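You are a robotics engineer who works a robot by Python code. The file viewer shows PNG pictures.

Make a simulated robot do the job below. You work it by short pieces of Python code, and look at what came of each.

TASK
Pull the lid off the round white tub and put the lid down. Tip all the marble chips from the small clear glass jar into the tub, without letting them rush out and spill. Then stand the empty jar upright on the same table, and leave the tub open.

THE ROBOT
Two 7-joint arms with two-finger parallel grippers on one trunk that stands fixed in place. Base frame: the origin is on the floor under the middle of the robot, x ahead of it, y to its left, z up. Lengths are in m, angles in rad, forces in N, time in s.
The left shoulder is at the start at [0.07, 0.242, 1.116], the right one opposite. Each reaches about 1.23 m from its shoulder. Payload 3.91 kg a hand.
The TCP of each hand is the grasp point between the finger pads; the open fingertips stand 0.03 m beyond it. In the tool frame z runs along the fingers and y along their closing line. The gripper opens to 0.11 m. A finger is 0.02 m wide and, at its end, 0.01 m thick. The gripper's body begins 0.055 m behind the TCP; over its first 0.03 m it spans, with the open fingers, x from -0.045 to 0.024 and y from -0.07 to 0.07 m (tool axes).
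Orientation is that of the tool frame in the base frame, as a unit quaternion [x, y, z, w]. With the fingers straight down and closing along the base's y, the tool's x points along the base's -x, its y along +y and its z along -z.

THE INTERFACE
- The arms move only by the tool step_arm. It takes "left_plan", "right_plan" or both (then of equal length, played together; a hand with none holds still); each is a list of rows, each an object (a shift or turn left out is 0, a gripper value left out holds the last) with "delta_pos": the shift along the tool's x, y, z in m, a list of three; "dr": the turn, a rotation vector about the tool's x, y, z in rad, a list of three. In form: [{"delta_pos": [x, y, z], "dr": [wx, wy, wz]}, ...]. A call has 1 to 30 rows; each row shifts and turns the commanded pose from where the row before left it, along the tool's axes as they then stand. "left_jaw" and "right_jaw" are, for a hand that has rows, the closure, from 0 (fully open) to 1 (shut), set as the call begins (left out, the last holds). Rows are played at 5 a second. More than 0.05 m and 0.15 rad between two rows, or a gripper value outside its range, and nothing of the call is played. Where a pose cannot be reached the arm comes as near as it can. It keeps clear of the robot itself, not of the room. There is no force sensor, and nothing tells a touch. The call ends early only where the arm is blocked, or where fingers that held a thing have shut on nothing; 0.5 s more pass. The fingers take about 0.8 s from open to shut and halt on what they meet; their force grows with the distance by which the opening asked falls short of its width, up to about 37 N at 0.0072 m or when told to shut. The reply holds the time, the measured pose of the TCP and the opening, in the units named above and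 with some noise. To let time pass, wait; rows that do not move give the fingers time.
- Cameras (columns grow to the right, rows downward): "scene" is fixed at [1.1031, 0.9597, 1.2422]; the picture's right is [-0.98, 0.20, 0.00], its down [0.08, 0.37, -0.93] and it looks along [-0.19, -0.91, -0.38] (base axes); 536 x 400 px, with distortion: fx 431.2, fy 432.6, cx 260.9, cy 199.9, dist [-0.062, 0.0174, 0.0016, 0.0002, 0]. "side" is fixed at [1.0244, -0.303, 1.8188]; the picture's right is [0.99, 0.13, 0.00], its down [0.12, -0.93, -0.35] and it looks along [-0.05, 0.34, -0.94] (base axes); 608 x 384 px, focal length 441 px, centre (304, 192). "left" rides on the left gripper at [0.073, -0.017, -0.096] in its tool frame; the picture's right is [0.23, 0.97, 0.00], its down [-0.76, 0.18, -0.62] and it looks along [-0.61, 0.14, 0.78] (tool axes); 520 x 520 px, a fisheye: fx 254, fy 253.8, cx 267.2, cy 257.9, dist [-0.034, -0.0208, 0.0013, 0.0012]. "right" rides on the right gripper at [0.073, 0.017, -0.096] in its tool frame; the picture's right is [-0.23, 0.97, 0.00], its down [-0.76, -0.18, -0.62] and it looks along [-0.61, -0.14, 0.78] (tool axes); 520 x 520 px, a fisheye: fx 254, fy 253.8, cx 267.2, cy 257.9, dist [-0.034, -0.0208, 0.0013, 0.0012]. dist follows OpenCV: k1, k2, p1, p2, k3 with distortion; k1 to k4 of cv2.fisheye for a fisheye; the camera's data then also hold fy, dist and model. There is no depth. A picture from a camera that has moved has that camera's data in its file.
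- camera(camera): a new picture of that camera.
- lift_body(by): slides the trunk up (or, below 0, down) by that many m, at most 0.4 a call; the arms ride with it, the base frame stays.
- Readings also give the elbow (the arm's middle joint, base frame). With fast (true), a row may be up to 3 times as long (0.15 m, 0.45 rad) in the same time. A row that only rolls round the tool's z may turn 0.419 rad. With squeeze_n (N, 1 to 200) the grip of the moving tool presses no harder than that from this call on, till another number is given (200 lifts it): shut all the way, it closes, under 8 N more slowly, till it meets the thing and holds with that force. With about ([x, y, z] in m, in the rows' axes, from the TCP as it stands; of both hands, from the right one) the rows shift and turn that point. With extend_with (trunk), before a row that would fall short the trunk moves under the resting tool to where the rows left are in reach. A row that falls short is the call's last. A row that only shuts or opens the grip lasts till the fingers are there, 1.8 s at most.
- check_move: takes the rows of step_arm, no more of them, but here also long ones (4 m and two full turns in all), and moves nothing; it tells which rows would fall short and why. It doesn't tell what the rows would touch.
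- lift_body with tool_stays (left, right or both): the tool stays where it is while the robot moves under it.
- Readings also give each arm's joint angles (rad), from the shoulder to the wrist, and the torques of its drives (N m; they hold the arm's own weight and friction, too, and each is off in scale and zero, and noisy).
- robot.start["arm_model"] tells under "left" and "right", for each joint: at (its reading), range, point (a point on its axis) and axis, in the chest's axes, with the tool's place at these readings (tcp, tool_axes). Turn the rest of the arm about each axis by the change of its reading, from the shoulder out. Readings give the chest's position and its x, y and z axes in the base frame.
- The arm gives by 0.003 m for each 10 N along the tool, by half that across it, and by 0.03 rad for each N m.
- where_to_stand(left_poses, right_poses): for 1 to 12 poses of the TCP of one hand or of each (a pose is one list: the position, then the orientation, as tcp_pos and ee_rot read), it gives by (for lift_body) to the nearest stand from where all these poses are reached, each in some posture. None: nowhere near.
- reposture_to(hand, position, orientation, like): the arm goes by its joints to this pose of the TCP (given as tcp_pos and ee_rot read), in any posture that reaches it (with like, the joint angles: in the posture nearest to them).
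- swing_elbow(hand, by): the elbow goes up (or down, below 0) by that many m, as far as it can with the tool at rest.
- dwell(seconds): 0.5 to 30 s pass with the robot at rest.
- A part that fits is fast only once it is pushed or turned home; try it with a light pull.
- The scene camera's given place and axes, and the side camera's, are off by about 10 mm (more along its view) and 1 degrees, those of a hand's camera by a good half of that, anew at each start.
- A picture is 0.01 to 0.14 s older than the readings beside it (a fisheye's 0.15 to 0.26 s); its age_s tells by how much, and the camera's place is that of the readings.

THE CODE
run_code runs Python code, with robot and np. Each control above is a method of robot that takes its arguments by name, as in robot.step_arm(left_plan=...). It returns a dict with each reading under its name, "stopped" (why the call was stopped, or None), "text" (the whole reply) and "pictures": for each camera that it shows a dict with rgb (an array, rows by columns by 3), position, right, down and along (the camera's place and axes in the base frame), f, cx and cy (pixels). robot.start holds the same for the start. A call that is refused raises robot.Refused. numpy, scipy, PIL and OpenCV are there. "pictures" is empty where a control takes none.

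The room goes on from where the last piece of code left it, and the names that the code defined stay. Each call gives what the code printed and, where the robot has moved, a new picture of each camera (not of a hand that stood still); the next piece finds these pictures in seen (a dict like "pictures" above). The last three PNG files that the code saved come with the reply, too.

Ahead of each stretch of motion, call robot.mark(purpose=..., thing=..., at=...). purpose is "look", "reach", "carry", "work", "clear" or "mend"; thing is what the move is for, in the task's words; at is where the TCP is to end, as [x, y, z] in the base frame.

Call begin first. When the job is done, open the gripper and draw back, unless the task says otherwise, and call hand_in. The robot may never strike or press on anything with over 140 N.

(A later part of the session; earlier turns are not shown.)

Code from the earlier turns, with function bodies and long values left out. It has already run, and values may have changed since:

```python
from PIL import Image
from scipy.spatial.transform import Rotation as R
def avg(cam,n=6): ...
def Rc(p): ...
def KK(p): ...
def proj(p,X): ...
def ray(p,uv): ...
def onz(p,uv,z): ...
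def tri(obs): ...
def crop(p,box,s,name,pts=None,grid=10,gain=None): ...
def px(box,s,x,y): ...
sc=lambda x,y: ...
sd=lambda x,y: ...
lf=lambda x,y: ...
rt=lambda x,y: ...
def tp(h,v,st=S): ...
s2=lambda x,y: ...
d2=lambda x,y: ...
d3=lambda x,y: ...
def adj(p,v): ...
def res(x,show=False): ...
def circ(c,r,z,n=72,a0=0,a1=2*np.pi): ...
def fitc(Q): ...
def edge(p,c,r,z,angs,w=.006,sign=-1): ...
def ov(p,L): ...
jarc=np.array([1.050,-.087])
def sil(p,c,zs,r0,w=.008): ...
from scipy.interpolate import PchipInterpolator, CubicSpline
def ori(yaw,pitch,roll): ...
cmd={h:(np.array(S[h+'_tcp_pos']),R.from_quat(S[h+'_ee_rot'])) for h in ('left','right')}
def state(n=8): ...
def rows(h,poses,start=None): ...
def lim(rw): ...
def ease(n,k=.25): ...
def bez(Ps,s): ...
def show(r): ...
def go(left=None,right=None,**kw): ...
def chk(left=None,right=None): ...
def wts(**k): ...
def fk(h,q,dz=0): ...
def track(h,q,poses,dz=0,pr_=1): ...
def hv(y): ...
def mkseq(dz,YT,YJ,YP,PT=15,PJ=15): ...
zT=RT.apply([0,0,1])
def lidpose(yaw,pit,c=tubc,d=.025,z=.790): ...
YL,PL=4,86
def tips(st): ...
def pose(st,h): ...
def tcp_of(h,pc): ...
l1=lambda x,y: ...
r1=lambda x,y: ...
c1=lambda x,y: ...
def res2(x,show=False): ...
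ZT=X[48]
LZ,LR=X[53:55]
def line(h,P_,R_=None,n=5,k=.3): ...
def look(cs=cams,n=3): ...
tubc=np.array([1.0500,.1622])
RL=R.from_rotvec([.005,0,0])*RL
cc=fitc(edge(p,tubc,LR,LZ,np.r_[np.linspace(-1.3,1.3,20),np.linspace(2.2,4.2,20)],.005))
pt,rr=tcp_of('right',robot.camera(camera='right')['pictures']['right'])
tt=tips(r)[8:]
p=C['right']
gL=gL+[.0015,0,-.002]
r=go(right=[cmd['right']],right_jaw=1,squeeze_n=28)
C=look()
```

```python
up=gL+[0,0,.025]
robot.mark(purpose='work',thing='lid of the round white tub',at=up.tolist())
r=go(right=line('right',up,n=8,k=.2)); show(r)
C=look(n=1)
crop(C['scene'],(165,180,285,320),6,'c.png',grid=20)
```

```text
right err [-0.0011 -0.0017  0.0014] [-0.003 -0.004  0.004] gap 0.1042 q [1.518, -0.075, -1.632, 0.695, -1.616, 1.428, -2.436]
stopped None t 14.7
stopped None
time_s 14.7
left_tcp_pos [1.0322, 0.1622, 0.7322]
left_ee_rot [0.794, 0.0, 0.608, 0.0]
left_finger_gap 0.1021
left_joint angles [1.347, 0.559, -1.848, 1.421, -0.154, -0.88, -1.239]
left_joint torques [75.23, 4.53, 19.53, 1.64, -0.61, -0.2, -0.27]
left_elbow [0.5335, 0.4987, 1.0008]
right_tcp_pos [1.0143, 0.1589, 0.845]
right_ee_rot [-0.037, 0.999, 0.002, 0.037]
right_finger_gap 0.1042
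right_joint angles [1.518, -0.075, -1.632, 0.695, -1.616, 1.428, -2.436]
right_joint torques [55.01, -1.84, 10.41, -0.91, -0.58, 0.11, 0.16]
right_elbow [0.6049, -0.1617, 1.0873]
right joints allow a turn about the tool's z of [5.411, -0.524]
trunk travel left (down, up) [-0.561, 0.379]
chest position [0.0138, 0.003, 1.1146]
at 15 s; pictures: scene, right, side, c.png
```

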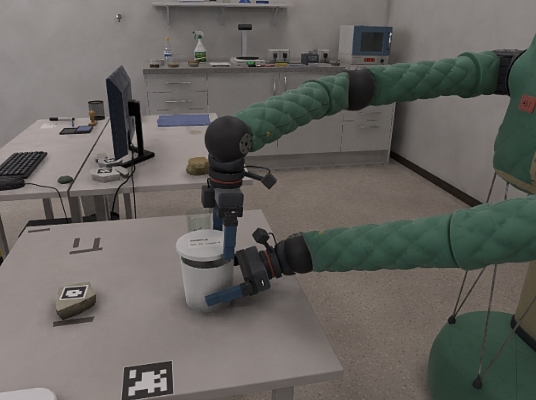

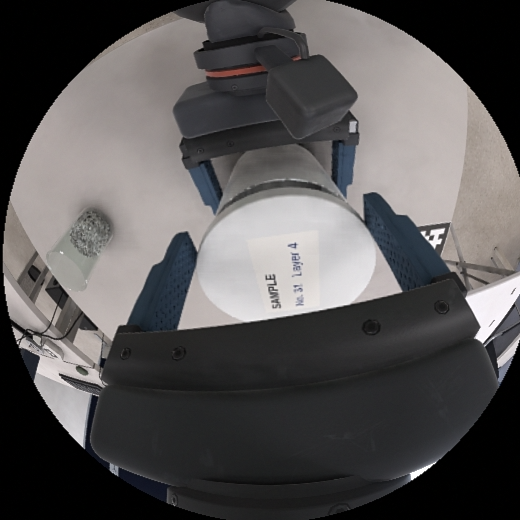

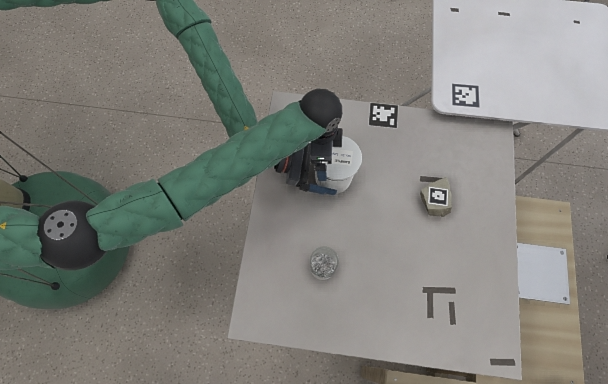

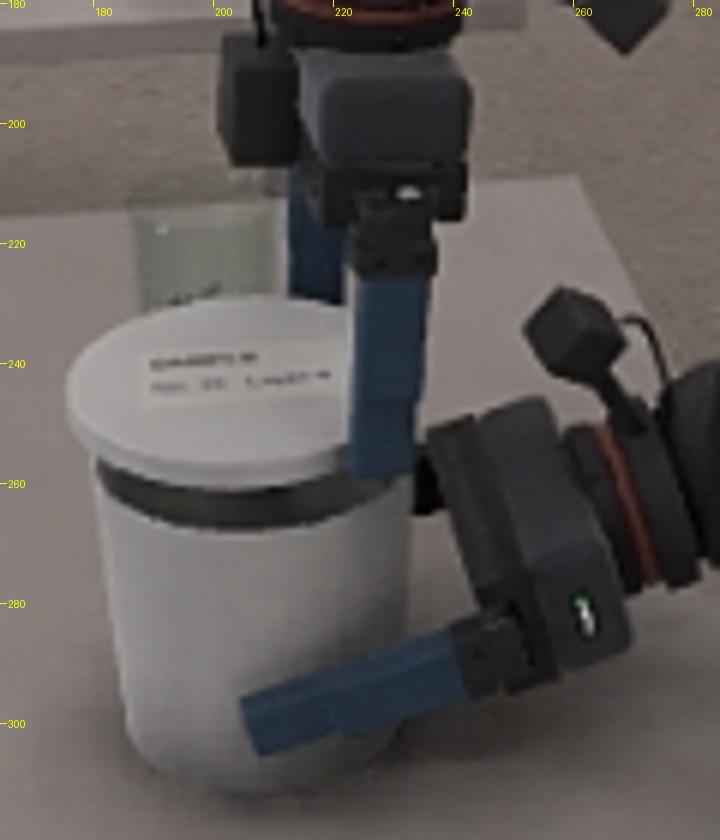

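```python
dn=np.array([.915,-.19,.7195]); p0=cmd['right'][0]
def arc(Ps,n,k=.25,ke=None):
    us=np.linspace(0,1,400); Q=np.array([bez(Ps,u) for u in us]); d=np.r_[0,np.cumsum(np.linalg.norm(np.diff(Q,axis=0),axis=1))]
    t=(np.arange(n)+.5)/n; v=np.minimum(1,np.minimum(t/k,(1-t)/(ke or k))); s=np.cumsum(v)/v.sum()
    return [bez(Ps,np.interp(x*d[-1],d,us)) for x in s],s
Q,s=arc([p0,[1.015,0,.865],[.915,-.19,.90],[.915,-.19,.82],dn],20,.2,.4)
for q in Q[::2]: print(q.round(3),'jar gap',round(np.linalg.norm(q[:2]+[.035,.002]-jarc)-.058-.032,3),round(q[2]-.03-.778,3))
pr=[(q,RL) for q in Q]; print(lim(rows('right',pr)))
t=robot.check_move(right_plan=rows('right',pr))['text']; print(t)
if 'every row' in t:
    robot.mark(purpose='carry',thing='lid of the round white tub',at=dn.tolist())
    r=go(right=pr); show(r)
    C=look(n=2)
    crop(C['scene'],(170,160,300,280),7,'c.png',grid=20)
    crop(C['left'],(0,0,520,400),2,'a.png',grid=20)
```

```text
[1.015 0.156 0.844] jar gap 0.155 0.036
[1.014 0.124 0.849] jar gap 0.123 0.041
[1.004 0.062 0.857] jar gap 0.062 0.049
[ 0.988 -0.002  0.863] jar gap 0.001 0.055
[ 0.968 -0.065  0.865] jar gap -0.037 0.057
[ 0.944 -0.127  0.855] jar gap -0.009 0.047
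[ 0.923 -0.174  0.818] jar gap 0.036 0.01
[ 0.916 -0.188  0.771] jar gap 0.05 -0.037
[ 0.915 -0.19   0.738] jar gap 0.052 -0.07
[ 0.915 -0.19   0.722] jar gap 0.052 -0.086
(np.float64(0.03331712456353261), np.float64(0.0))
every row is in reach
right err [-0.0002 -0.003   0.0009] [-0.003 -0.004  0.004] gap 0.1042 q [1.407, 0.604, -1.681, 1.393, -1.73, 1.286, -2.391]
stopped None t 19.5
stopped None
time_s 19.5
left_tcp_pos [1.0317, 0.161, 0.7307]
left_ee_rot [0.794, 0.0, 0.608, -0.001]
left_finger_gap 0.1021
left_joint angles [1.346, 0.56, -1.848, 1.417, -0.154, -0.876, -1.237]
left_joint torques [73.12, 4.27, 19.76, 1.22, -0.66, -0.18, -0.31]
left_elbow [0.5335, 0.4987, 1.0008]
right_tcp_pos [0.9148, -0.193, 0.7204]
right_ee_rot [-0.037, 0.999, 0.002, 0.037]
right_finger_gap 0.1042
right_joint angles [1.407, 0.604, -1.681, 1.393, -1.73, 1.286, -2.391]
right_joint torques [47.66, 0.2, 14.88, 0.4, -0.86, 0.38, 0.33]
right_elbow [0.5272, -0.5183, 1.0337]
right joints allow a turn about the tool's z of [5.411, -0.524]
trunk travel left (down, up) [-0.561, 0.379]
chest position [0.0138, -0.0006, 1.1146]
at 20 s; pictures: scene, right, side, c.png, a.png
```

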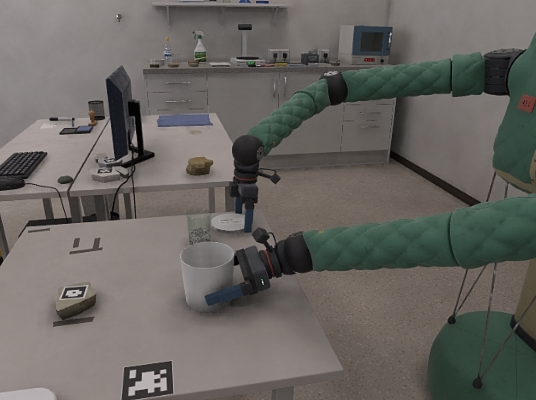

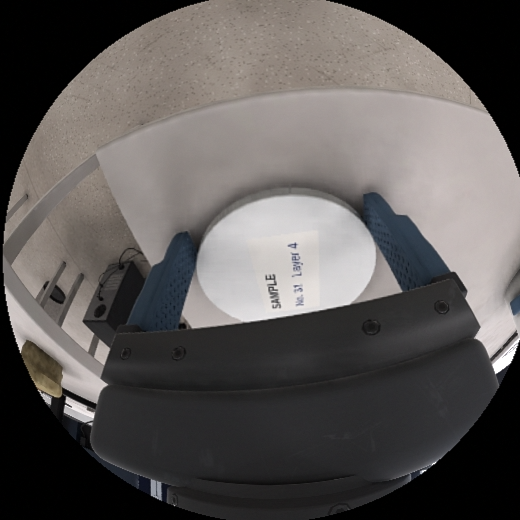

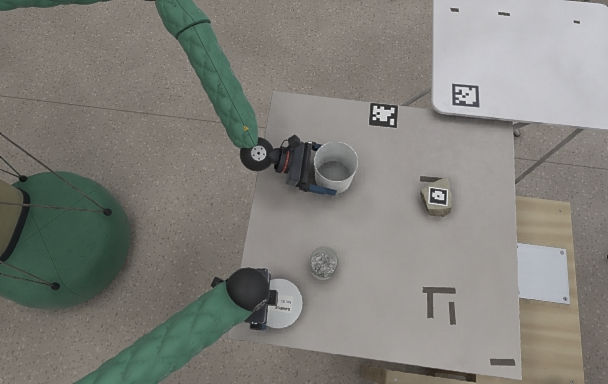

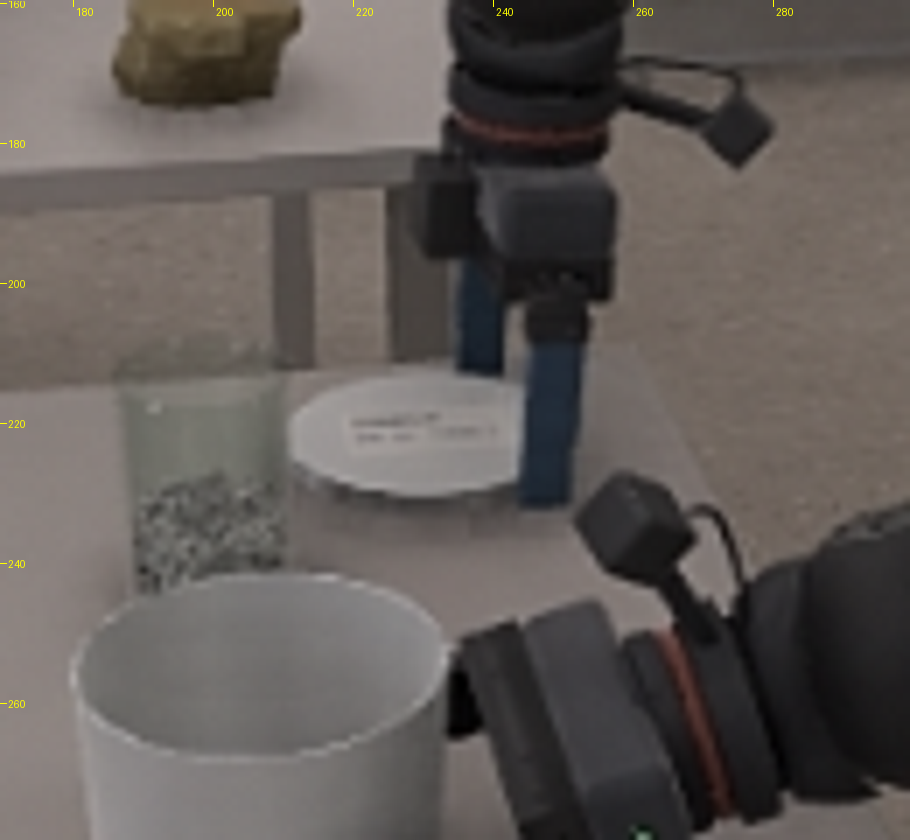

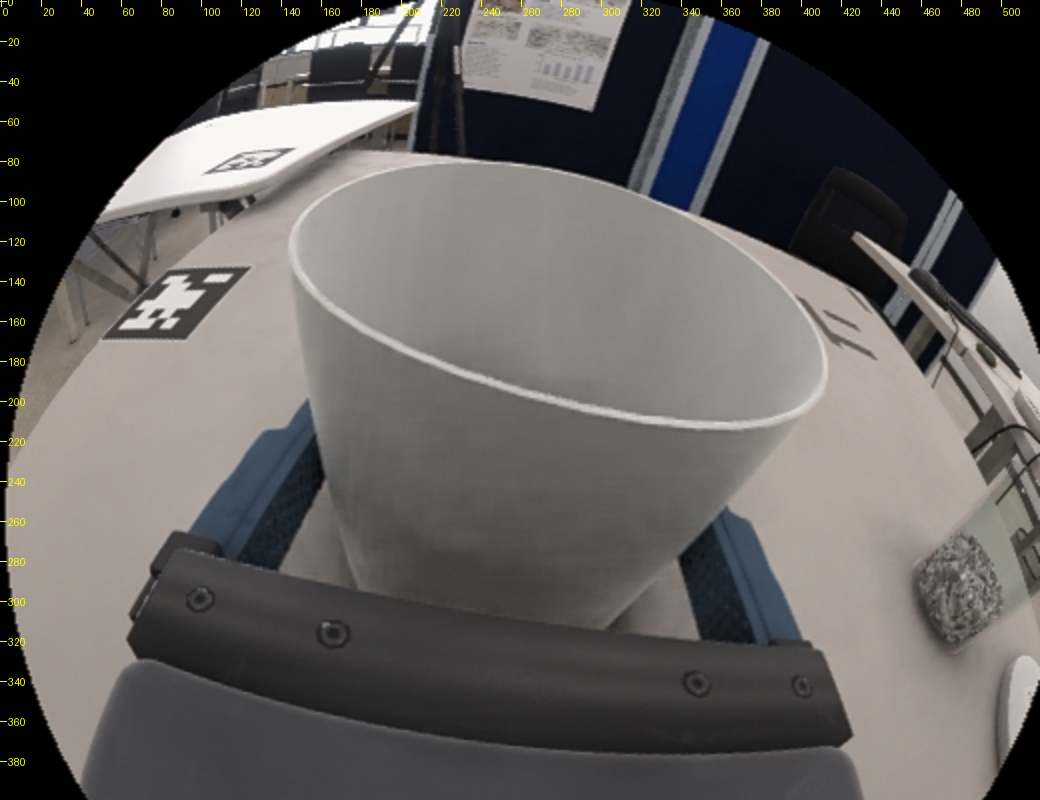

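```python
YJ=-10; RJ=ori(YJ,15,0); zJ=RJ.apply([0,0,1]); gJ=np.r_[jarc,ZT+.041]-.008*zJ; preJ=gJ-.06*zJ
park=np.array([.72,-.32,.93]); pR=cmd['right'][0]; pL=cmd['left'][0]
n=20
Qr,s=arc([pR,pR+[-.03,0,.08],pR+[-.09,-.04,.16],park],n,.25)
Ql,s=arc([pL,pL-.15*zT,[.90,.17,.76],[.93,0,.76],preJ-.09*zJ,preJ],n,.25)
pl=[(q,ori(YJ*np.clip((u-.3)/.6,0,1),15,0)) for q,u in zip(Ql,s)]; pr=[(q,RL) for q in Qr]
def box(x,y,z,n=5): return np.array(np.meshgrid(np.linspace(*x,n),np.linspace(*y,n),np.linspace(*z,n))).reshape(3,-1).T
def fing(g): return np.vstack([box((-.01,.01),(s*g/2,s*(g/2+.01)),(0,.031),7) for s in(1,-1)]+[box((-.011,.011),(s*g/2,s*(g/2+.016)),(-.055,.003),9) for s in(1,-1)])
for q,rr in pl:
    W=q+rr.apply(fing(.11)); print(q.round(3),'tub',(np.linalg.norm(W[:,:2]-tubc,axis=1)-(.0495+.05*(W[:,2]-ZT))).min().round(4),'jar',(np.linalg.norm(W[:,:2]-jarc,axis=1)-.031).min().round(4))
print(lim(rows('left',pl)),lim(rows('right',pr))); chk(pl,pr)
```

```text
[1.031 0.164 0.73 ] tub 0.0018 jar 0.1491
[1.023 0.164 0.732] tub 0.0018 jar 0.1498
[1.011 0.164 0.735] tub 0.0021 jar 0.1515
[0.995 0.163 0.739] tub 0.0063 jar 0.1551
[0.973 0.162 0.745] tub 0.0179 jar 0.1587
[0.95  0.159 0.751] tub 0.0324 jar 0.1619
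[0.929 0.147 0.756] tub 0.044 jar 0.1596
[0.918 0.125 0.759] tub 0.0469 jar 0.1469
[0.914 0.101 0.761] tub 0.0474 jar 0.1301
[0.914 0.076 0.761] tub 0.049 jar 0.1131
[0.915 0.052 0.762] tub 0.0552 jar 0.0976
[0.918 0.027 0.762] tub 0.0657 jar 0.0846
[0.922 0.003 0.762] tub 0.0795 jar 0.0748
[ 0.927 -0.022  0.761] tub 0.0951 jar 0.0673
[ 0.936 -0.044  0.76 ] tub 0.1106 jar 0.0606
[ 0.95  -0.061  0.756] tub 0.1215 jar 0.0534
[ 0.965 -0.07   0.753] tub 0.1233 jar 0.045
[ 0.976 -0.074  0.75 ] tub 0.123 jar 0.0383
[ 0.983 -0.075  0.748] tub 0.1225 jar 0.0345
[ 0.985 -0.076  0.747] tub 0.1223 jar 0.0332
(np.float64(0.024696725099171694), np.float64(0.019392547244381483)) (np.float64(0.021836772165472595), np.float64(0.0))
every row is in reach
at 20 s; pictures: scene, side
```

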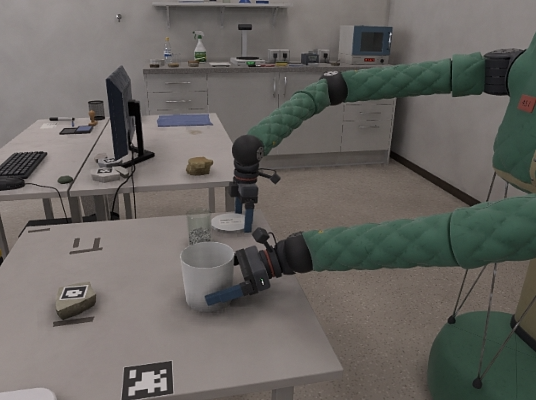

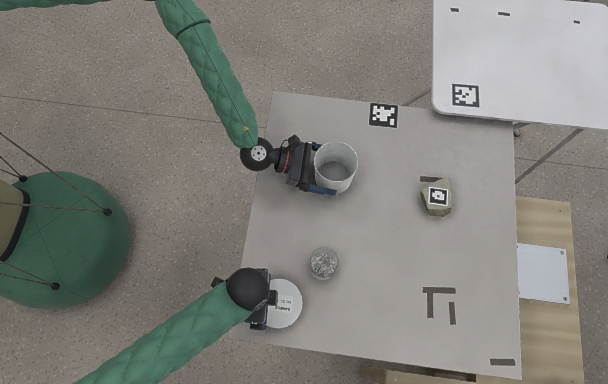

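```python
robot.mark(purpose='clear',thing='lid and round white tub',at=park.tolist())
r=go(left=[cmd['left']],right=[cmd['right']],left_jaw=0,right_jaw=0)
if r['left_finger_gap']>.108 and r['right_finger_gap']>.108:
    robot.mark(purpose='reach',thing='small clear glass jar',at=gJ.tolist())
    r=go(left=pl,right=pr)
show(r)
C=look(n=3)
L=[(jarc,.0315,.778),(jarc,.029,ZT),(tubc,.055,.797)]
crop(C['left'],(120,70,400,310),4,'a.png',ov(C['left'],L),grid=20)
crop(C['side'],(240,120,400,340),4,'b.png',ov(C['side'],L),grid=20)
```

```text
left err [-0.0016  0.0007  0.0008] [ 0.    -0.004  0.   ] gap 0.11 q [1.34, 0.56, -1.845, 1.415, -0.168, -0.876, -1.229]
right err [ 0.0001 -0.0029  0.0008] [-0.005 -0.002  0.002] gap 0.1095 q [1.407, 0.602, -1.681, 1.393, -1.73, 1.288, -2.389]
stopped None t 20.7
left err [-0.0017  0.0013  0.0026] [0.009 0.001 0.002] gap 0.11 q [1.332, 0.309, -1.824, 1.415, -0.119, -0.953, -1.323]
right err [ 0.0008 -0.0023  0.0009] [-0.003 -0.002  0.002] gap 0.1095 q [1.616, 1.061, -1.607, 1.99, -1.613, 1.513, -2.285]
stopped None t 25.9
stopped None
time_s 25.9
left_tcp_pos [0.9836, -0.0743, 0.7496]
left_ee_rot [0.791, -0.071, 0.606, 0.049]
left_finger_gap 0.11
left_joint angles [1.332, 0.309, -1.824, 1.415, -0.119, -0.953, -1.323]
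left_joint torques [76.48, 0.0, 20.66, 2.18, -0.76, -0.19, -0.15]
left_elbow [0.5775, 0.3741, 0.9893]
right_tcp_pos [0.7208, -0.3223, 0.9309]
right_ee_rot [-0.036, 0.999, 0.002, 0.036]
right_finger_gap 0.1095
right_joint angles [1.616, 1.061, -1.607, 1.99, -1.613, 1.513, -2.285]
right_joint torques [33.54, -0.54, 15.69, -1.1, -0.53, 0.03, 0.31]
right_elbow [0.3655, -0.6953, 1.1297]
left joints allow a turn about the tool's z of [2.269, -4.014]
right joints allow a turn about the tool's z of [5.236, -0.698]
trunk travel left (down, up) [-0.561, 0.379]
chest position [0.0121, -0.0035, 1.118]
at 26 s; pictures: scene, right, left, side, a.png, b.png
```

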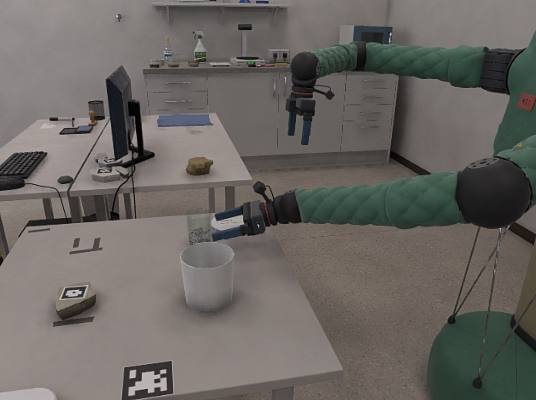

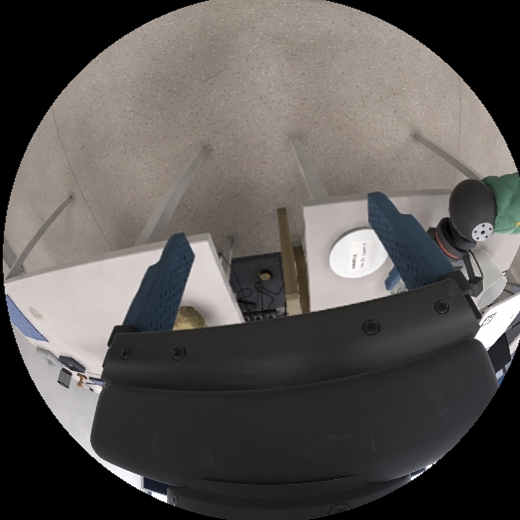

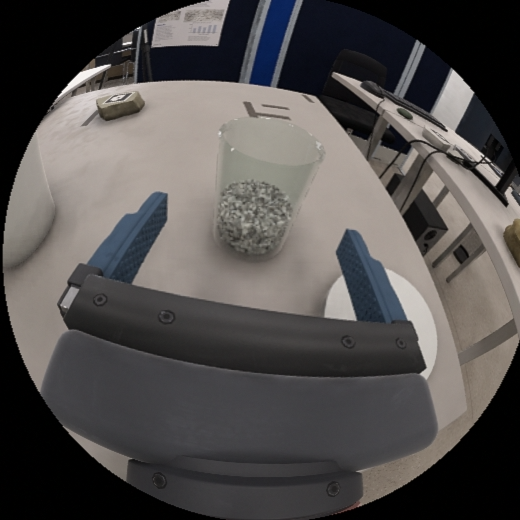

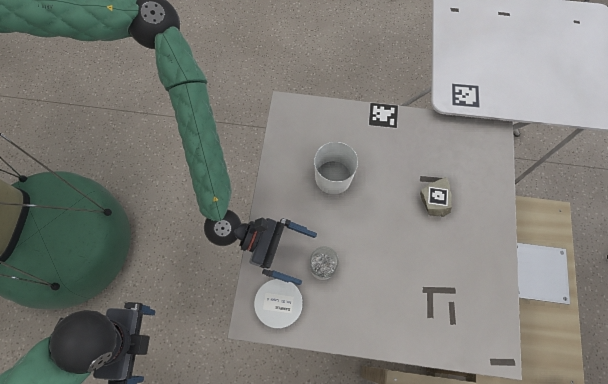

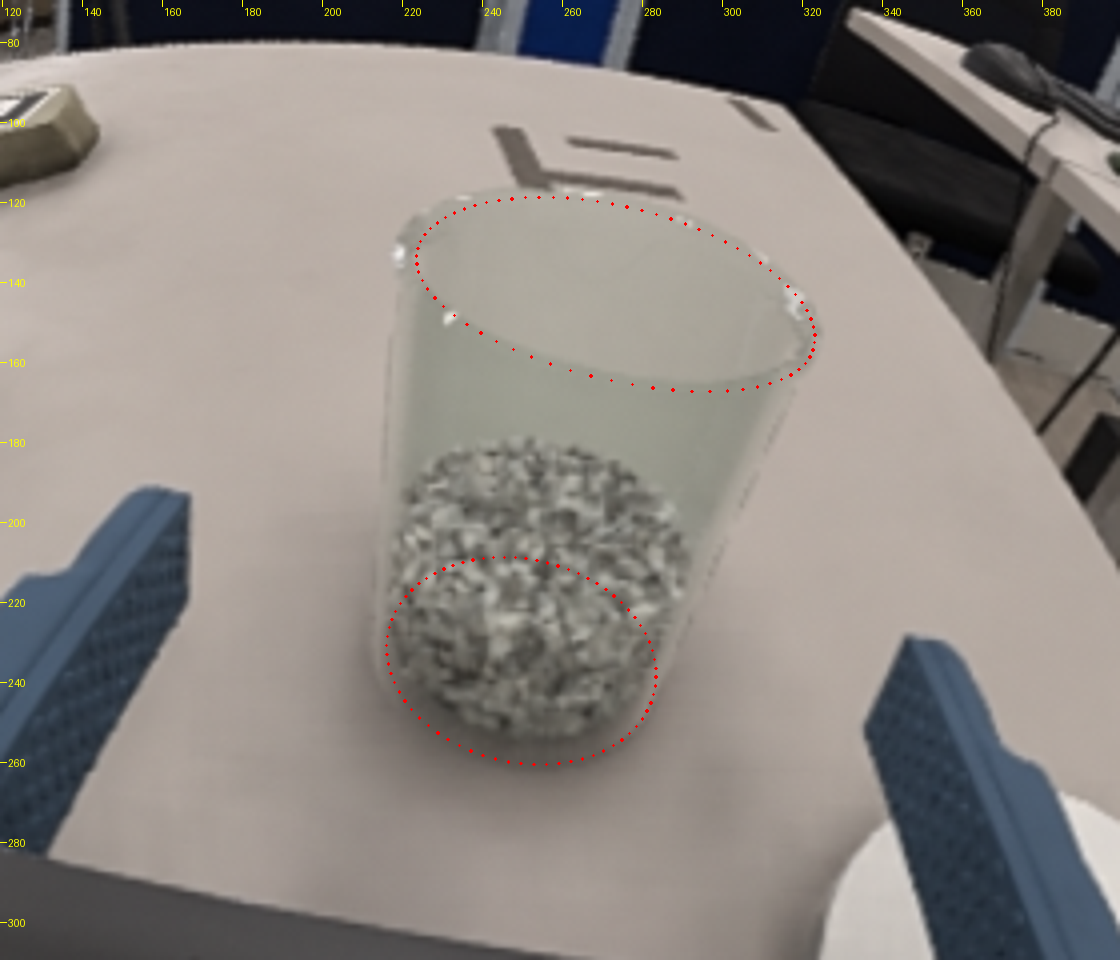

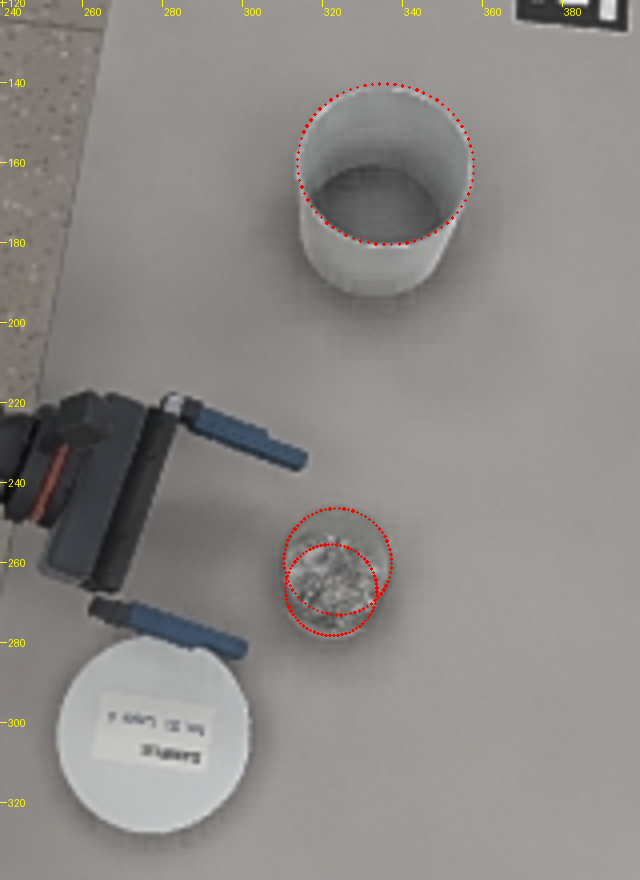

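```python
gJc=gJ+[.0017,-.0005,-.002]; RJc=R.from_rotvec([-.006,0,0])*RJ
robot.mark(purpose='reach',thing='small clear glass jar',at=gJc.tolist())
r=go(left=line('left',gJc,RJc,n=6),left_jaw=.25)
if not r['stopped']:
    r=go(left=[cmd['left']],left_jaw=1,squeeze_n=22)
rJ=r; show(r)
C=look(n=3); CJ=C
L=[(jarc,.0325,.778),(jarc,.031,ZT),(tubc,.055,.797)]
crop(C['left'],(120,70,400,330),4,'a.png',ov(C['left'],L),grid=20)
crop(C['scene'],(160,170,300,320),6,'b.png',ov(C['scene'],L),grid=20)
```

```text
left err [-0.0023 -0.0004  0.0011] [ 0.001  0.001 -0.003] gap 0.0827 q [1.323, 0.229, -1.824, 1.213, -0.124, -0.824, -1.292]
stopped None t 27.5
left err [-0.001   0.0009  0.0008] [ 0.004 -0.001 -0.004] gap 0.0635 q [1.321, 0.227, -1.824, 1.21, -0.129, -0.824, -1.29]
stopped None t 29.1
stopped None
time_s 29.1
left_tcp_pos [1.0431, -0.0853, 0.7303]
left_ee_rot [0.79, -0.07, 0.607, 0.055]
left_finger_gap 0.0635
left_joint angles [1.321, 0.227, -1.824, 1.21, -0.129, -0.824, -1.29]
left_joint torques [80.35, -0.75, 19.61, 0.97, -0.83, 0.03, -0.33]
left_elbow [0.5853, 0.3272, 0.9747]
right_tcp_pos [0.7212, -0.3221, 0.931]
right_ee_rot [-0.036, 0.999, 0.002, 0.036]
right_finger_gap 0.1095
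right_joint angles [1.621, 1.061, -1.604, 1.99, -1.607, 1.518, -2.285]
right_joint torques [34.13, -1.11, 16.66, 0.18, -0.51, 0.06, 0.36]
right_elbow [0.367, -0.6965, 1.1292]
left joints allow a turn about the tool's z of [2.269, -3.84]
trunk travel left (down, up) [-0.561, 0.379]
chest position [0.0116, -0.0029, 1.1133]
at 29 s; pictures: scene, left, side, a.png, b.png
```

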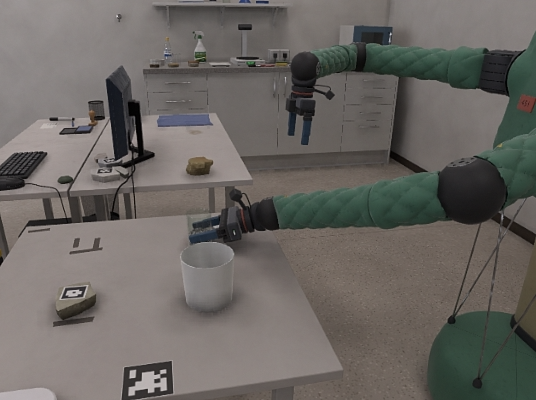

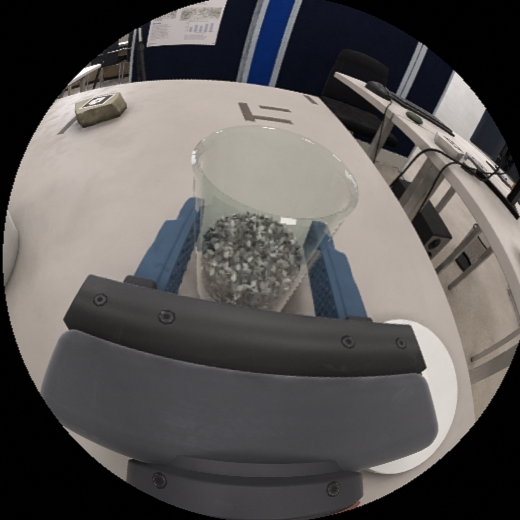

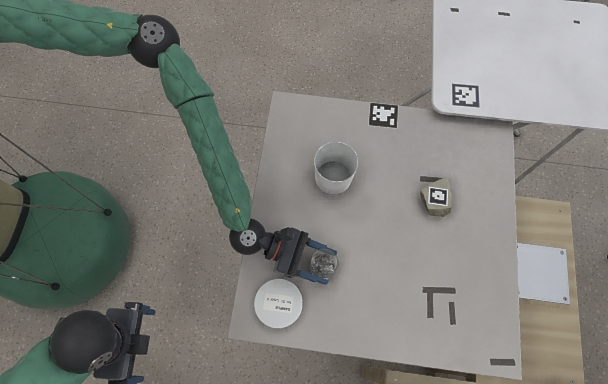

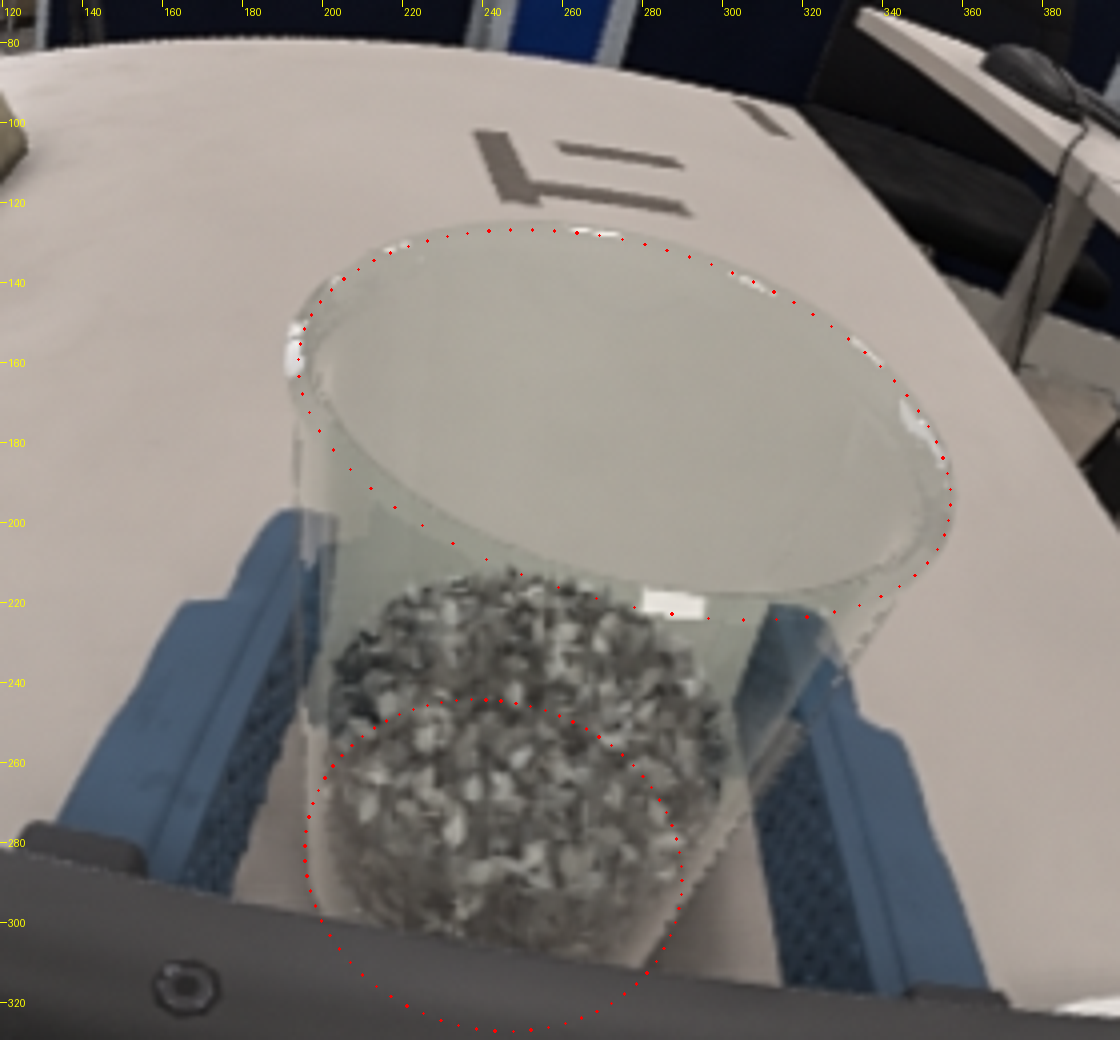

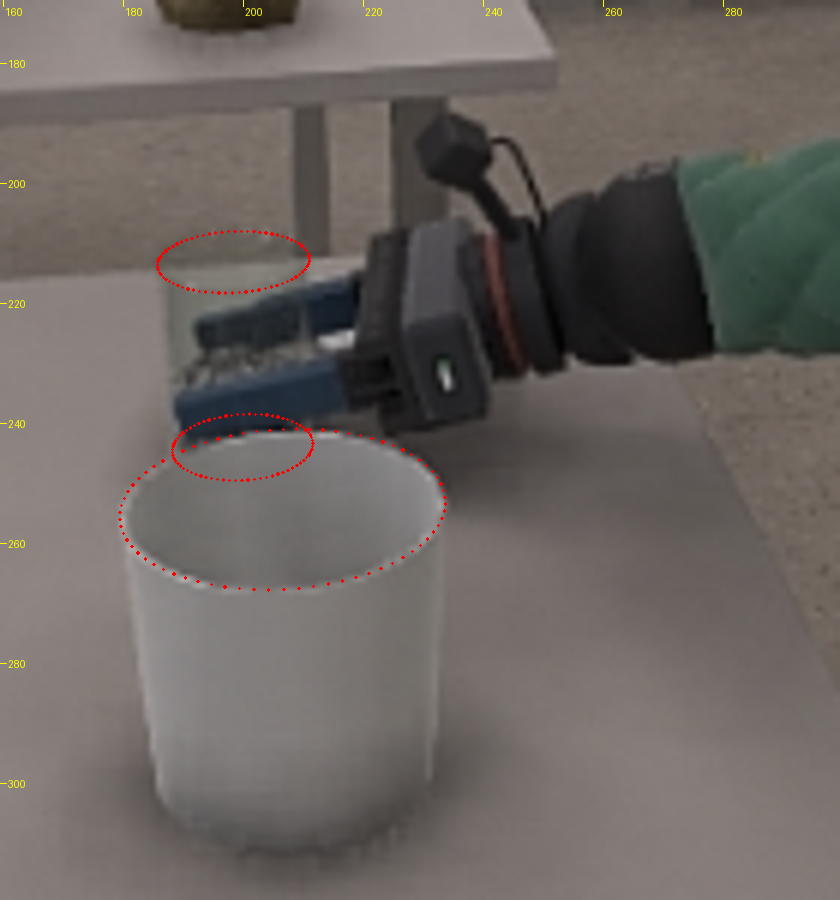

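```python
pG,rG_=pose(rJ,'left'); rG_=RJ
at=rG_.inv().apply([0,0,1]); bt=rG_.inv().apply(np.r_[1.0507,-.0865,ZT]-pG); bt[1]=0; JH=.0905; JR=.033
e1=np.array([0,1.,0]); e2=np.cross(at,e1); print(at,bt)
ang=np.linspace(0,2*np.pi,48,endpoint=False); ring=np.outer(np.cos(ang),e1)+np.outer(np.sin(ang),e2)
JP=np.vstack([bt+at*h+JR*ring for h in np.linspace(0,JH,25)])
FP=fing(.0635); BP=np.vstack([box((-.026,.026),(-.07,.07),(-.11,-.055),13),box((-.045,-.02),(-.025,.025),(-.11,-.06),7),box((.055,.105),(-.04,.005),(-.13,-.085),6)])
ZR=.797; TP=np.vstack([circ(tubc,.0495+.05*(z-ZT),z,120) for z in np.linspace(ZT,ZR,30)])
from scipy.spatial import cKDTree
TT=cKDTree(TP)
def clear(p,rr): return [round(TT.query(p+rr.apply(Z))[0].min(),4) for Z in (JP,FP,BP)]
def lip(p,rr):
    a=rr.apply(at); d=np.array([0,0,-1.])+a*a[2]; d/=max(np.linalg.norm(d),1e-9); return p+rr.apply(bt+at*JH)+JR*d,np.degrees(np.arccos(np.clip(a[2],-1,1)))
fz=PchipInterpolator([50,60,70,80,90,100,110,120,135,155],[.034,.029,.024,.021,.018,.014,.010,.006,.002,0])
fo=PchipInterpolator([50,70,90,110,130,155],[.036,.030,.024,.021,.018,.018])
def pourpose(rho):
    rr=ori(np.interp(rho,[50,150],[-10,-15]),np.interp(rho,[50,150],[13,5]),-rho)
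    L_,th=lip(np.zeros(3),rr); a=rr.apply(at); f=np.r_[a[:2]/np.linalg.norm(a[:2]),0]
    return np.r_[tubc,ZR+float(fz(th))]-float(fo(th))*f-L_,rr
for rho in range(50,156,10):
    p,rr=pourpose(rho); a=rr.apply(at); print(rho,p.round(3),lip(p,rr)[0].round(3),round(lip(p,rr)[1]),round(np.degrees(np.arctan2(a[1],a[0]))),clear(p,rr))
p0=cmd['left'][0]; p1,r1_=pourpose(52)
Q,s=arc([p0,p0+[0,0,.11],p1+[0,-.10,.015],p1],17,.25,.25)
sm=lambda x:(lambda t:t*t*(3-2*t))(np.clip(x,0,1))
w=(r1_*RJc.inv()).as_rotvec()
tt_=np.clip((np.arange(1,18)-6)/11,0,1)**1.4
pl=[(q,R.from_rotvec(w*u)*RJc) for q,u in zip(Q,tt_)]+[pourpose(x) for x in (57,62,66,70,73,76,78,80)]
for p,rr in pl: print(p.round(3),round(lip(p,rr)[1]),clear(p,rr))
print(lim(rows('left',pl))); chk(left=pl[1::2]+[pourpose(x) for x in range(85,156,10)])
track('left',r['left_joint angles'],pl[1::2]+[pourpose(x) for x in range(85,156,10)],0,2)
```

```text
[ 9.65925826e-01 -1.38777878e-17 -2.58819045e-01] [-0.03848673  0.          0.01827678]
50 [1.04  0.067 0.825] [1.049 0.126 0.832] 48 89 [np.float64(0.0139), np.float64(0.0015), np.float64(0.009)]
60 [1.042 0.07  0.83 ] [1.05  0.129 0.827] 58 90 [np.float64(0.0142), np.float64(0.0046), np.float64(0.0104)]
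70 [1.043 0.074 0.835] [1.05  0.132 0.822] 68 91 [np.float64(0.0141), np.float64(0.0067), np.float64(0.0131)]
80 [1.045 0.08  0.842] [1.051 0.135 0.819] 78 92 [np.float64(0.0154), np.float64(0.0078), np.float64(0.0151)]
90 [1.046 0.087 0.848] [1.051 0.138 0.816] 87 93 [np.float64(0.0176), np.float64(0.0091), np.float64(0.0164)]
100 [1.047 0.095 0.852] [1.052 0.139 0.812] 97 94 [np.float64(0.0191), np.float64(0.0112), np.float64(0.0181)]
110 [1.048 0.104 0.856] [1.052 0.141 0.808] 107 95 [np.float64(0.0205), np.float64(0.0134), np.float64(0.0197)]
120 [1.049 0.114 0.857] [1.053 0.143 0.804] 116 97 [np.float64(0.0223), np.float64(0.0153), np.float64(0.0209)]
130 [1.049 0.125 0.858] [1.053 0.144 0.801] 126 100 [np.float64(0.0249), np.float64(0.0183), np.float64(0.0218)]
140 [1.049 0.135 0.859] [1.054 0.145 0.799] 135 104 [np.float64(0.0277), np.float64(0.0228), np.float64(0.0236)]
150 [1.049 0.145 0.859] [1.056 0.145 0.798] 144 109 [np.float64(0.0274), np.float64(0.0284), np.float64(0.0263)]
[ 1.044 -0.086  0.732] 0 [np.float64(0.1622), np.float64(0.1449), np.float64(0.1219)]
[ 1.044 -0.086  0.738] 0 [np.float64(0.1618), np.float64(0.1444), np.float64(0.1215)]
[ 1.044 -0.086  0.748] 0 [np.float64(0.161), np.float64(0.1435), np.float64(0.1205)]
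[ 1.044 -0.084  0.763] 0 [np.float64(0.1596), np.float64(0.1414), np.float64(0.1188)]
[ 1.044 -0.081  0.78 ] 0 [np.float64(0.1563), np.float64(0.1376), np.float64(0.116)]
[ 1.043 -0.075  0.796] 0 [np.float64(0.1504), np.float64(0.1318), np.float64(0.1109)]
[ 1.043 -0.065  0.811] 2 [np.float64(0.141), np.float64(0.123), np.float64(0.1031)]
[ 1.042 -0.051  0.822] 5 [np.float64(0.1285), np.float64(0.1114), np.float64(0.0928)]
[ 1.042 -0.035  0.829] 8 [np.float64(0.1137), np.float64(0.0972), np.float64(0.0806)]
[ 1.041 -0.018  0.832] 13 [np.float64(0.0977), np.float64(0.0817), np.float64(0.0676)]
[ 1.041 -0.     0.832] 17 [np.float64(0.0811), np.float64(0.0656), np.float64(0.0545)]
[1.041 0.017 0.832] 22 [np.float64(0.0642), np.float64(0.049), np.float64(0.0416)]
[1.041 0.035 0.83 ] 27 [np.float64(0.047), np.float64(0.0322), np.float64(0.0296)]
[1.041 0.049 0.828] 32 [np.float64(0.0331), np.float64(0.0183), np.float64(0.0206)]
[1.04  0.059 0.827] 38 [np.float64(0.0231), np.float64(0.0086), np.float64(0.0146)]
[1.04  0.066 0.826] 44 [np.float64(0.017), np.float64(0.0028), np.float64(0.0108)]
[1.04  0.068 0.826] 50 [np.float64(0.0141), np.float64(0.0022), np.float64(0.009)]
[1.041 0.069 0.828] 55 [np.float64(0.0142), np.float64(0.0038), np.float64(0.0095)]
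[1.042 0.07  0.831] 60 [np.float64(0.0142), np.float64(0.005), np.float64(0.011)]
[1.043 0.072 0.833] 64 [np.float64(0.0141), np.float64(0.0059), np.float64(0.0119)]
[1.043 0.074 0.835] 68 [np.float64(0.0141), np.float64(0.0067), np.float64(0.0131)]
[1.044 0.075 0.837] 71 [np.float64(0.0143), np.float64(0.0071), np.float64(0.0138)]
[1.044 0.077 0.839] 74 [np.float64(0.0147), np.float64(0.0074), np.float64(0.0146)]
[1.045 0.078 0.84 ] 76 [np.float64(0.0151), np.float64(0.0076), np.float64(0.0148)]
[1.045 0.08  0.842] 78 [np.float64(0.0154), np.float64(0.0078), np.float64(0.0151)]
(np.float64(0.01760612459513751), np.float64(0.11268702268032374))
every row is in reach
1 [ 1.35  0.23 -1.82  1.21 -0.08 -0.81 -1.32] el [0.59 0.33 0.99] wr [ 0.86 -0.05  0.81] 0.0
3 [ 1.4   0.31 -1.78  1.32 -0.01 -0.83 -1.32] el [0.59 0.37 1.02] wr [ 0.86 -0.02  0.87] 0.0
5 [ 1.33  0.43 -1.66  1.39 -0.06 -0.79 -1.11] el [0.56 0.44 0.99] wr [0.86 0.05 0.88] 0.0
7 [ 1.22  0.5  -1.49  1.42 -0.1  -0.74 -0.82] el [0.53 0.47 0.95] wr [0.86 0.1  0.87] 0.0
9 [ 1.12  0.5  -1.34  1.42 -0.13 -0.7  -0.59] el [0.52 0.47 0.91] wr [0.86 0.11 0.87] 0.0
11 [ 1.07  0.5  -1.24  1.42 -0.14 -0.68 -0.45] el [0.51 0.47 0.89] wr [0.86 0.12 0.88] 0.0
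13 [ 1.    0.49 -1.11  1.43 -0.13 -0.63 -0.27] el [0.49 0.47 0.86] wr [0.86 0.13 0.88] 0.0
15 [ 0.91  0.47 -0.96  1.43 -0.11 -0.57 -0.08] el [0.47 0.46 0.83] wr [0.87 0.15 0.88] 0.0
17 [ 0.83  0.45 -0.81  1.43 -0.06 -0.51  0.1 ] el [0.46 0.45 0.8 ] wr [0.87 0.18 0.88] 0.0
19 [ 0.76  0.41 -0.67  1.44  0.03 -0.46  0.26] el [0.44 0.44 0.77] wr [0.87 0.2  0.88] 0.0
at 29 s; pictures: scene, side
```

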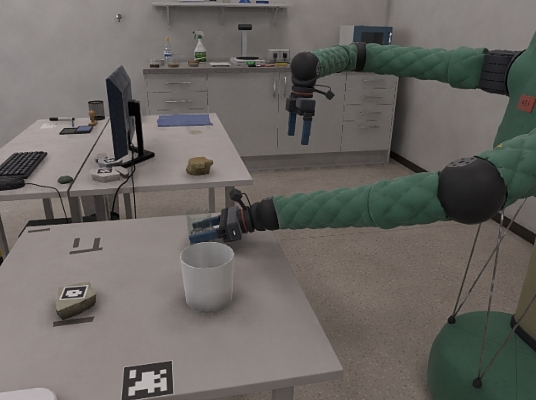

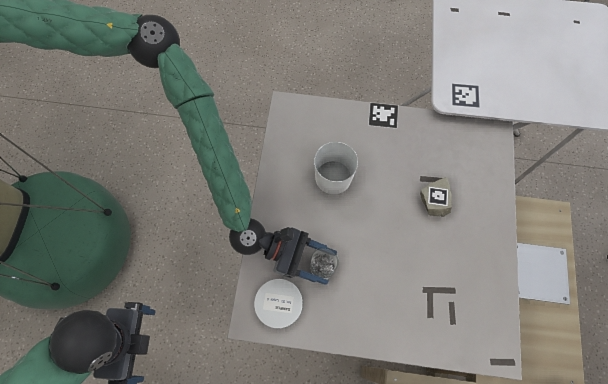

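```python
fz=PchipInterpolator([45,50,60,70,80,90,100,110,120,135,155],[.052,.047,.038,.030,.024,.019,.014,.010,.006,.002,0])
p1,r1_=pourpose(52)
Q,s=arc([p0,p0+[0,0,.11],p1+[0,-.10,.008],p1],16,.25,.25)
w=(r1_*RJc.inv()).as_rotvec(); tt_=np.clip((np.arange(1,17)-5)/11,0,1)**1.3
pl=[(q,R.from_rotvec(w*u)*RJc) for q,u in zip(Q,tt_)]+[pourpose(x) for x in (57,61.5,65,68,70.5,72)]
print(min(min(clear(*x)) for x in pl),lim(rows('left',pl)))
assert min(min(clear(*x)) for x in pl)>.008
robot.mark(purpose='carry',thing='small clear glass jar',at=pl[-1][0].tolist())
r=go(left=pl)
def pv(r):
    global C
    C=look(['left','scene','side'],n=1)
    print('lip',lip(*pose(r,'left')),clear(*pose(r,'left')),r['left_elbow'])
    crop(C['left'],(20,20,420,400),3,'a.png',grid=20)
    im=Image.new('RGB',(1500,900))
    crop(C['scene'],(155,170,280,320),6,'b.png',grid=20); im.paste(Image.open('b.png'),(0,0))
    crop(C['side'],(270,110,395,260),6,'b.png',grid=20); im.paste(Image.open('b.png'),(750,0)); im.save('b.png')
pv(r)
```

```text
0.0076 (np.float64(0.0190132001700176), np.float64(0.10512705170262975))
Traceback (most recent call last):
  File "code26", line 7, in <module>
    assert min(min(clear(*x)) for x in pl)>.008
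           ^^^^^^^^^^^^^^^^^^^^^^^^^^^^^^^^^^^^
AssertionError
at 29 s; pictures: none, as the robot has not moved
```

```python
fz=PchipInterpolator([45,50,60,70,80,90,100,110,120,135,155],[.055,.050,.040,.031,.024,.019,.014,.010,.006,.002,0])
fo=PchipInterpolator([45,70,90,110,130,155],[.043,.030,.024,.021,.018,.018])
p1,r1_=pourpose(52)
Q,s=arc([p0,p0+[0,0,.11],p1+[0,-.10,.008],p1],16,.25,.25)
w=(r1_*RJc.inv()).as_rotvec(); tt_=np.clip((np.arange(1,17)-5)/11,0,1)**1.3
pl=[(q,R.from_rotvec(w*u)*RJc) for q,u in zip(Q,tt_)]+[pourpose(x) for x in (57,61.5,65,68,70.5,72)]
cl=np.array([clear(*x) for x in pl]); print(cl[-9:],lim(rows('left',pl)))
def pv(r):
    global C
    C=look(['left','scene','side'],n=1)
    print('lip',lip(*pose(r,'left')),clear(*pose(r,'left')),r['left_elbow'])
    crop(C['left'],(20,20,420,400),3,'a.png',grid=20)
    im=Image.new('RGB',(1500,900))
    crop(C['scene'],(155,170,280,320),6,'b.png',grid=20); im.paste(Image.open('b.png'),(0,0))
    crop(C['side'],(270,110,395,260),6,'b.png',grid=20); im.paste(Image.open('b.png'),(750,0)); im.save('b.png')
if cl.min()>.007:
    robot.mark(purpose='carry',thing='small clear glass jar',at=pl[-1][0].tolist())
    r=go(left=pl); pv(r)
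```

```text
[[0.0365 0.022  0.0258]
 [0.0308 0.0165 0.0219]
 [0.0286 0.0144 0.0199]
 [0.0265 0.0122 0.0167]
 [0.0246 0.0104 0.0139]
 [0.0232 0.0093 0.0128]
 [0.022  0.0087 0.0126]
 [0.0211 0.0084 0.0129]
 [0.0207 0.0083 0.0133]] (np.float64(0.018904775495234064), np.float64(0.10512705170262975))
left err [-0.002  -0.0002  0.003 ] [ 0.004 -0.006 -0.002] gap 0.0637 q [1.107, 0.518, -1.288, 1.47, -0.127, -0.719, -0.524]
stopped None t 34.0
lip (array([1.04849608, 0.13203515, 0.83129214]), np.float64(69.71666962917935)) [np.float64(0.0236), np.float64(0.0106), np.float64(0.0148)] [0.509, 0.4804, 0.9089]
at 34 s; pictures: scene, left, side, a.png, b.png
```

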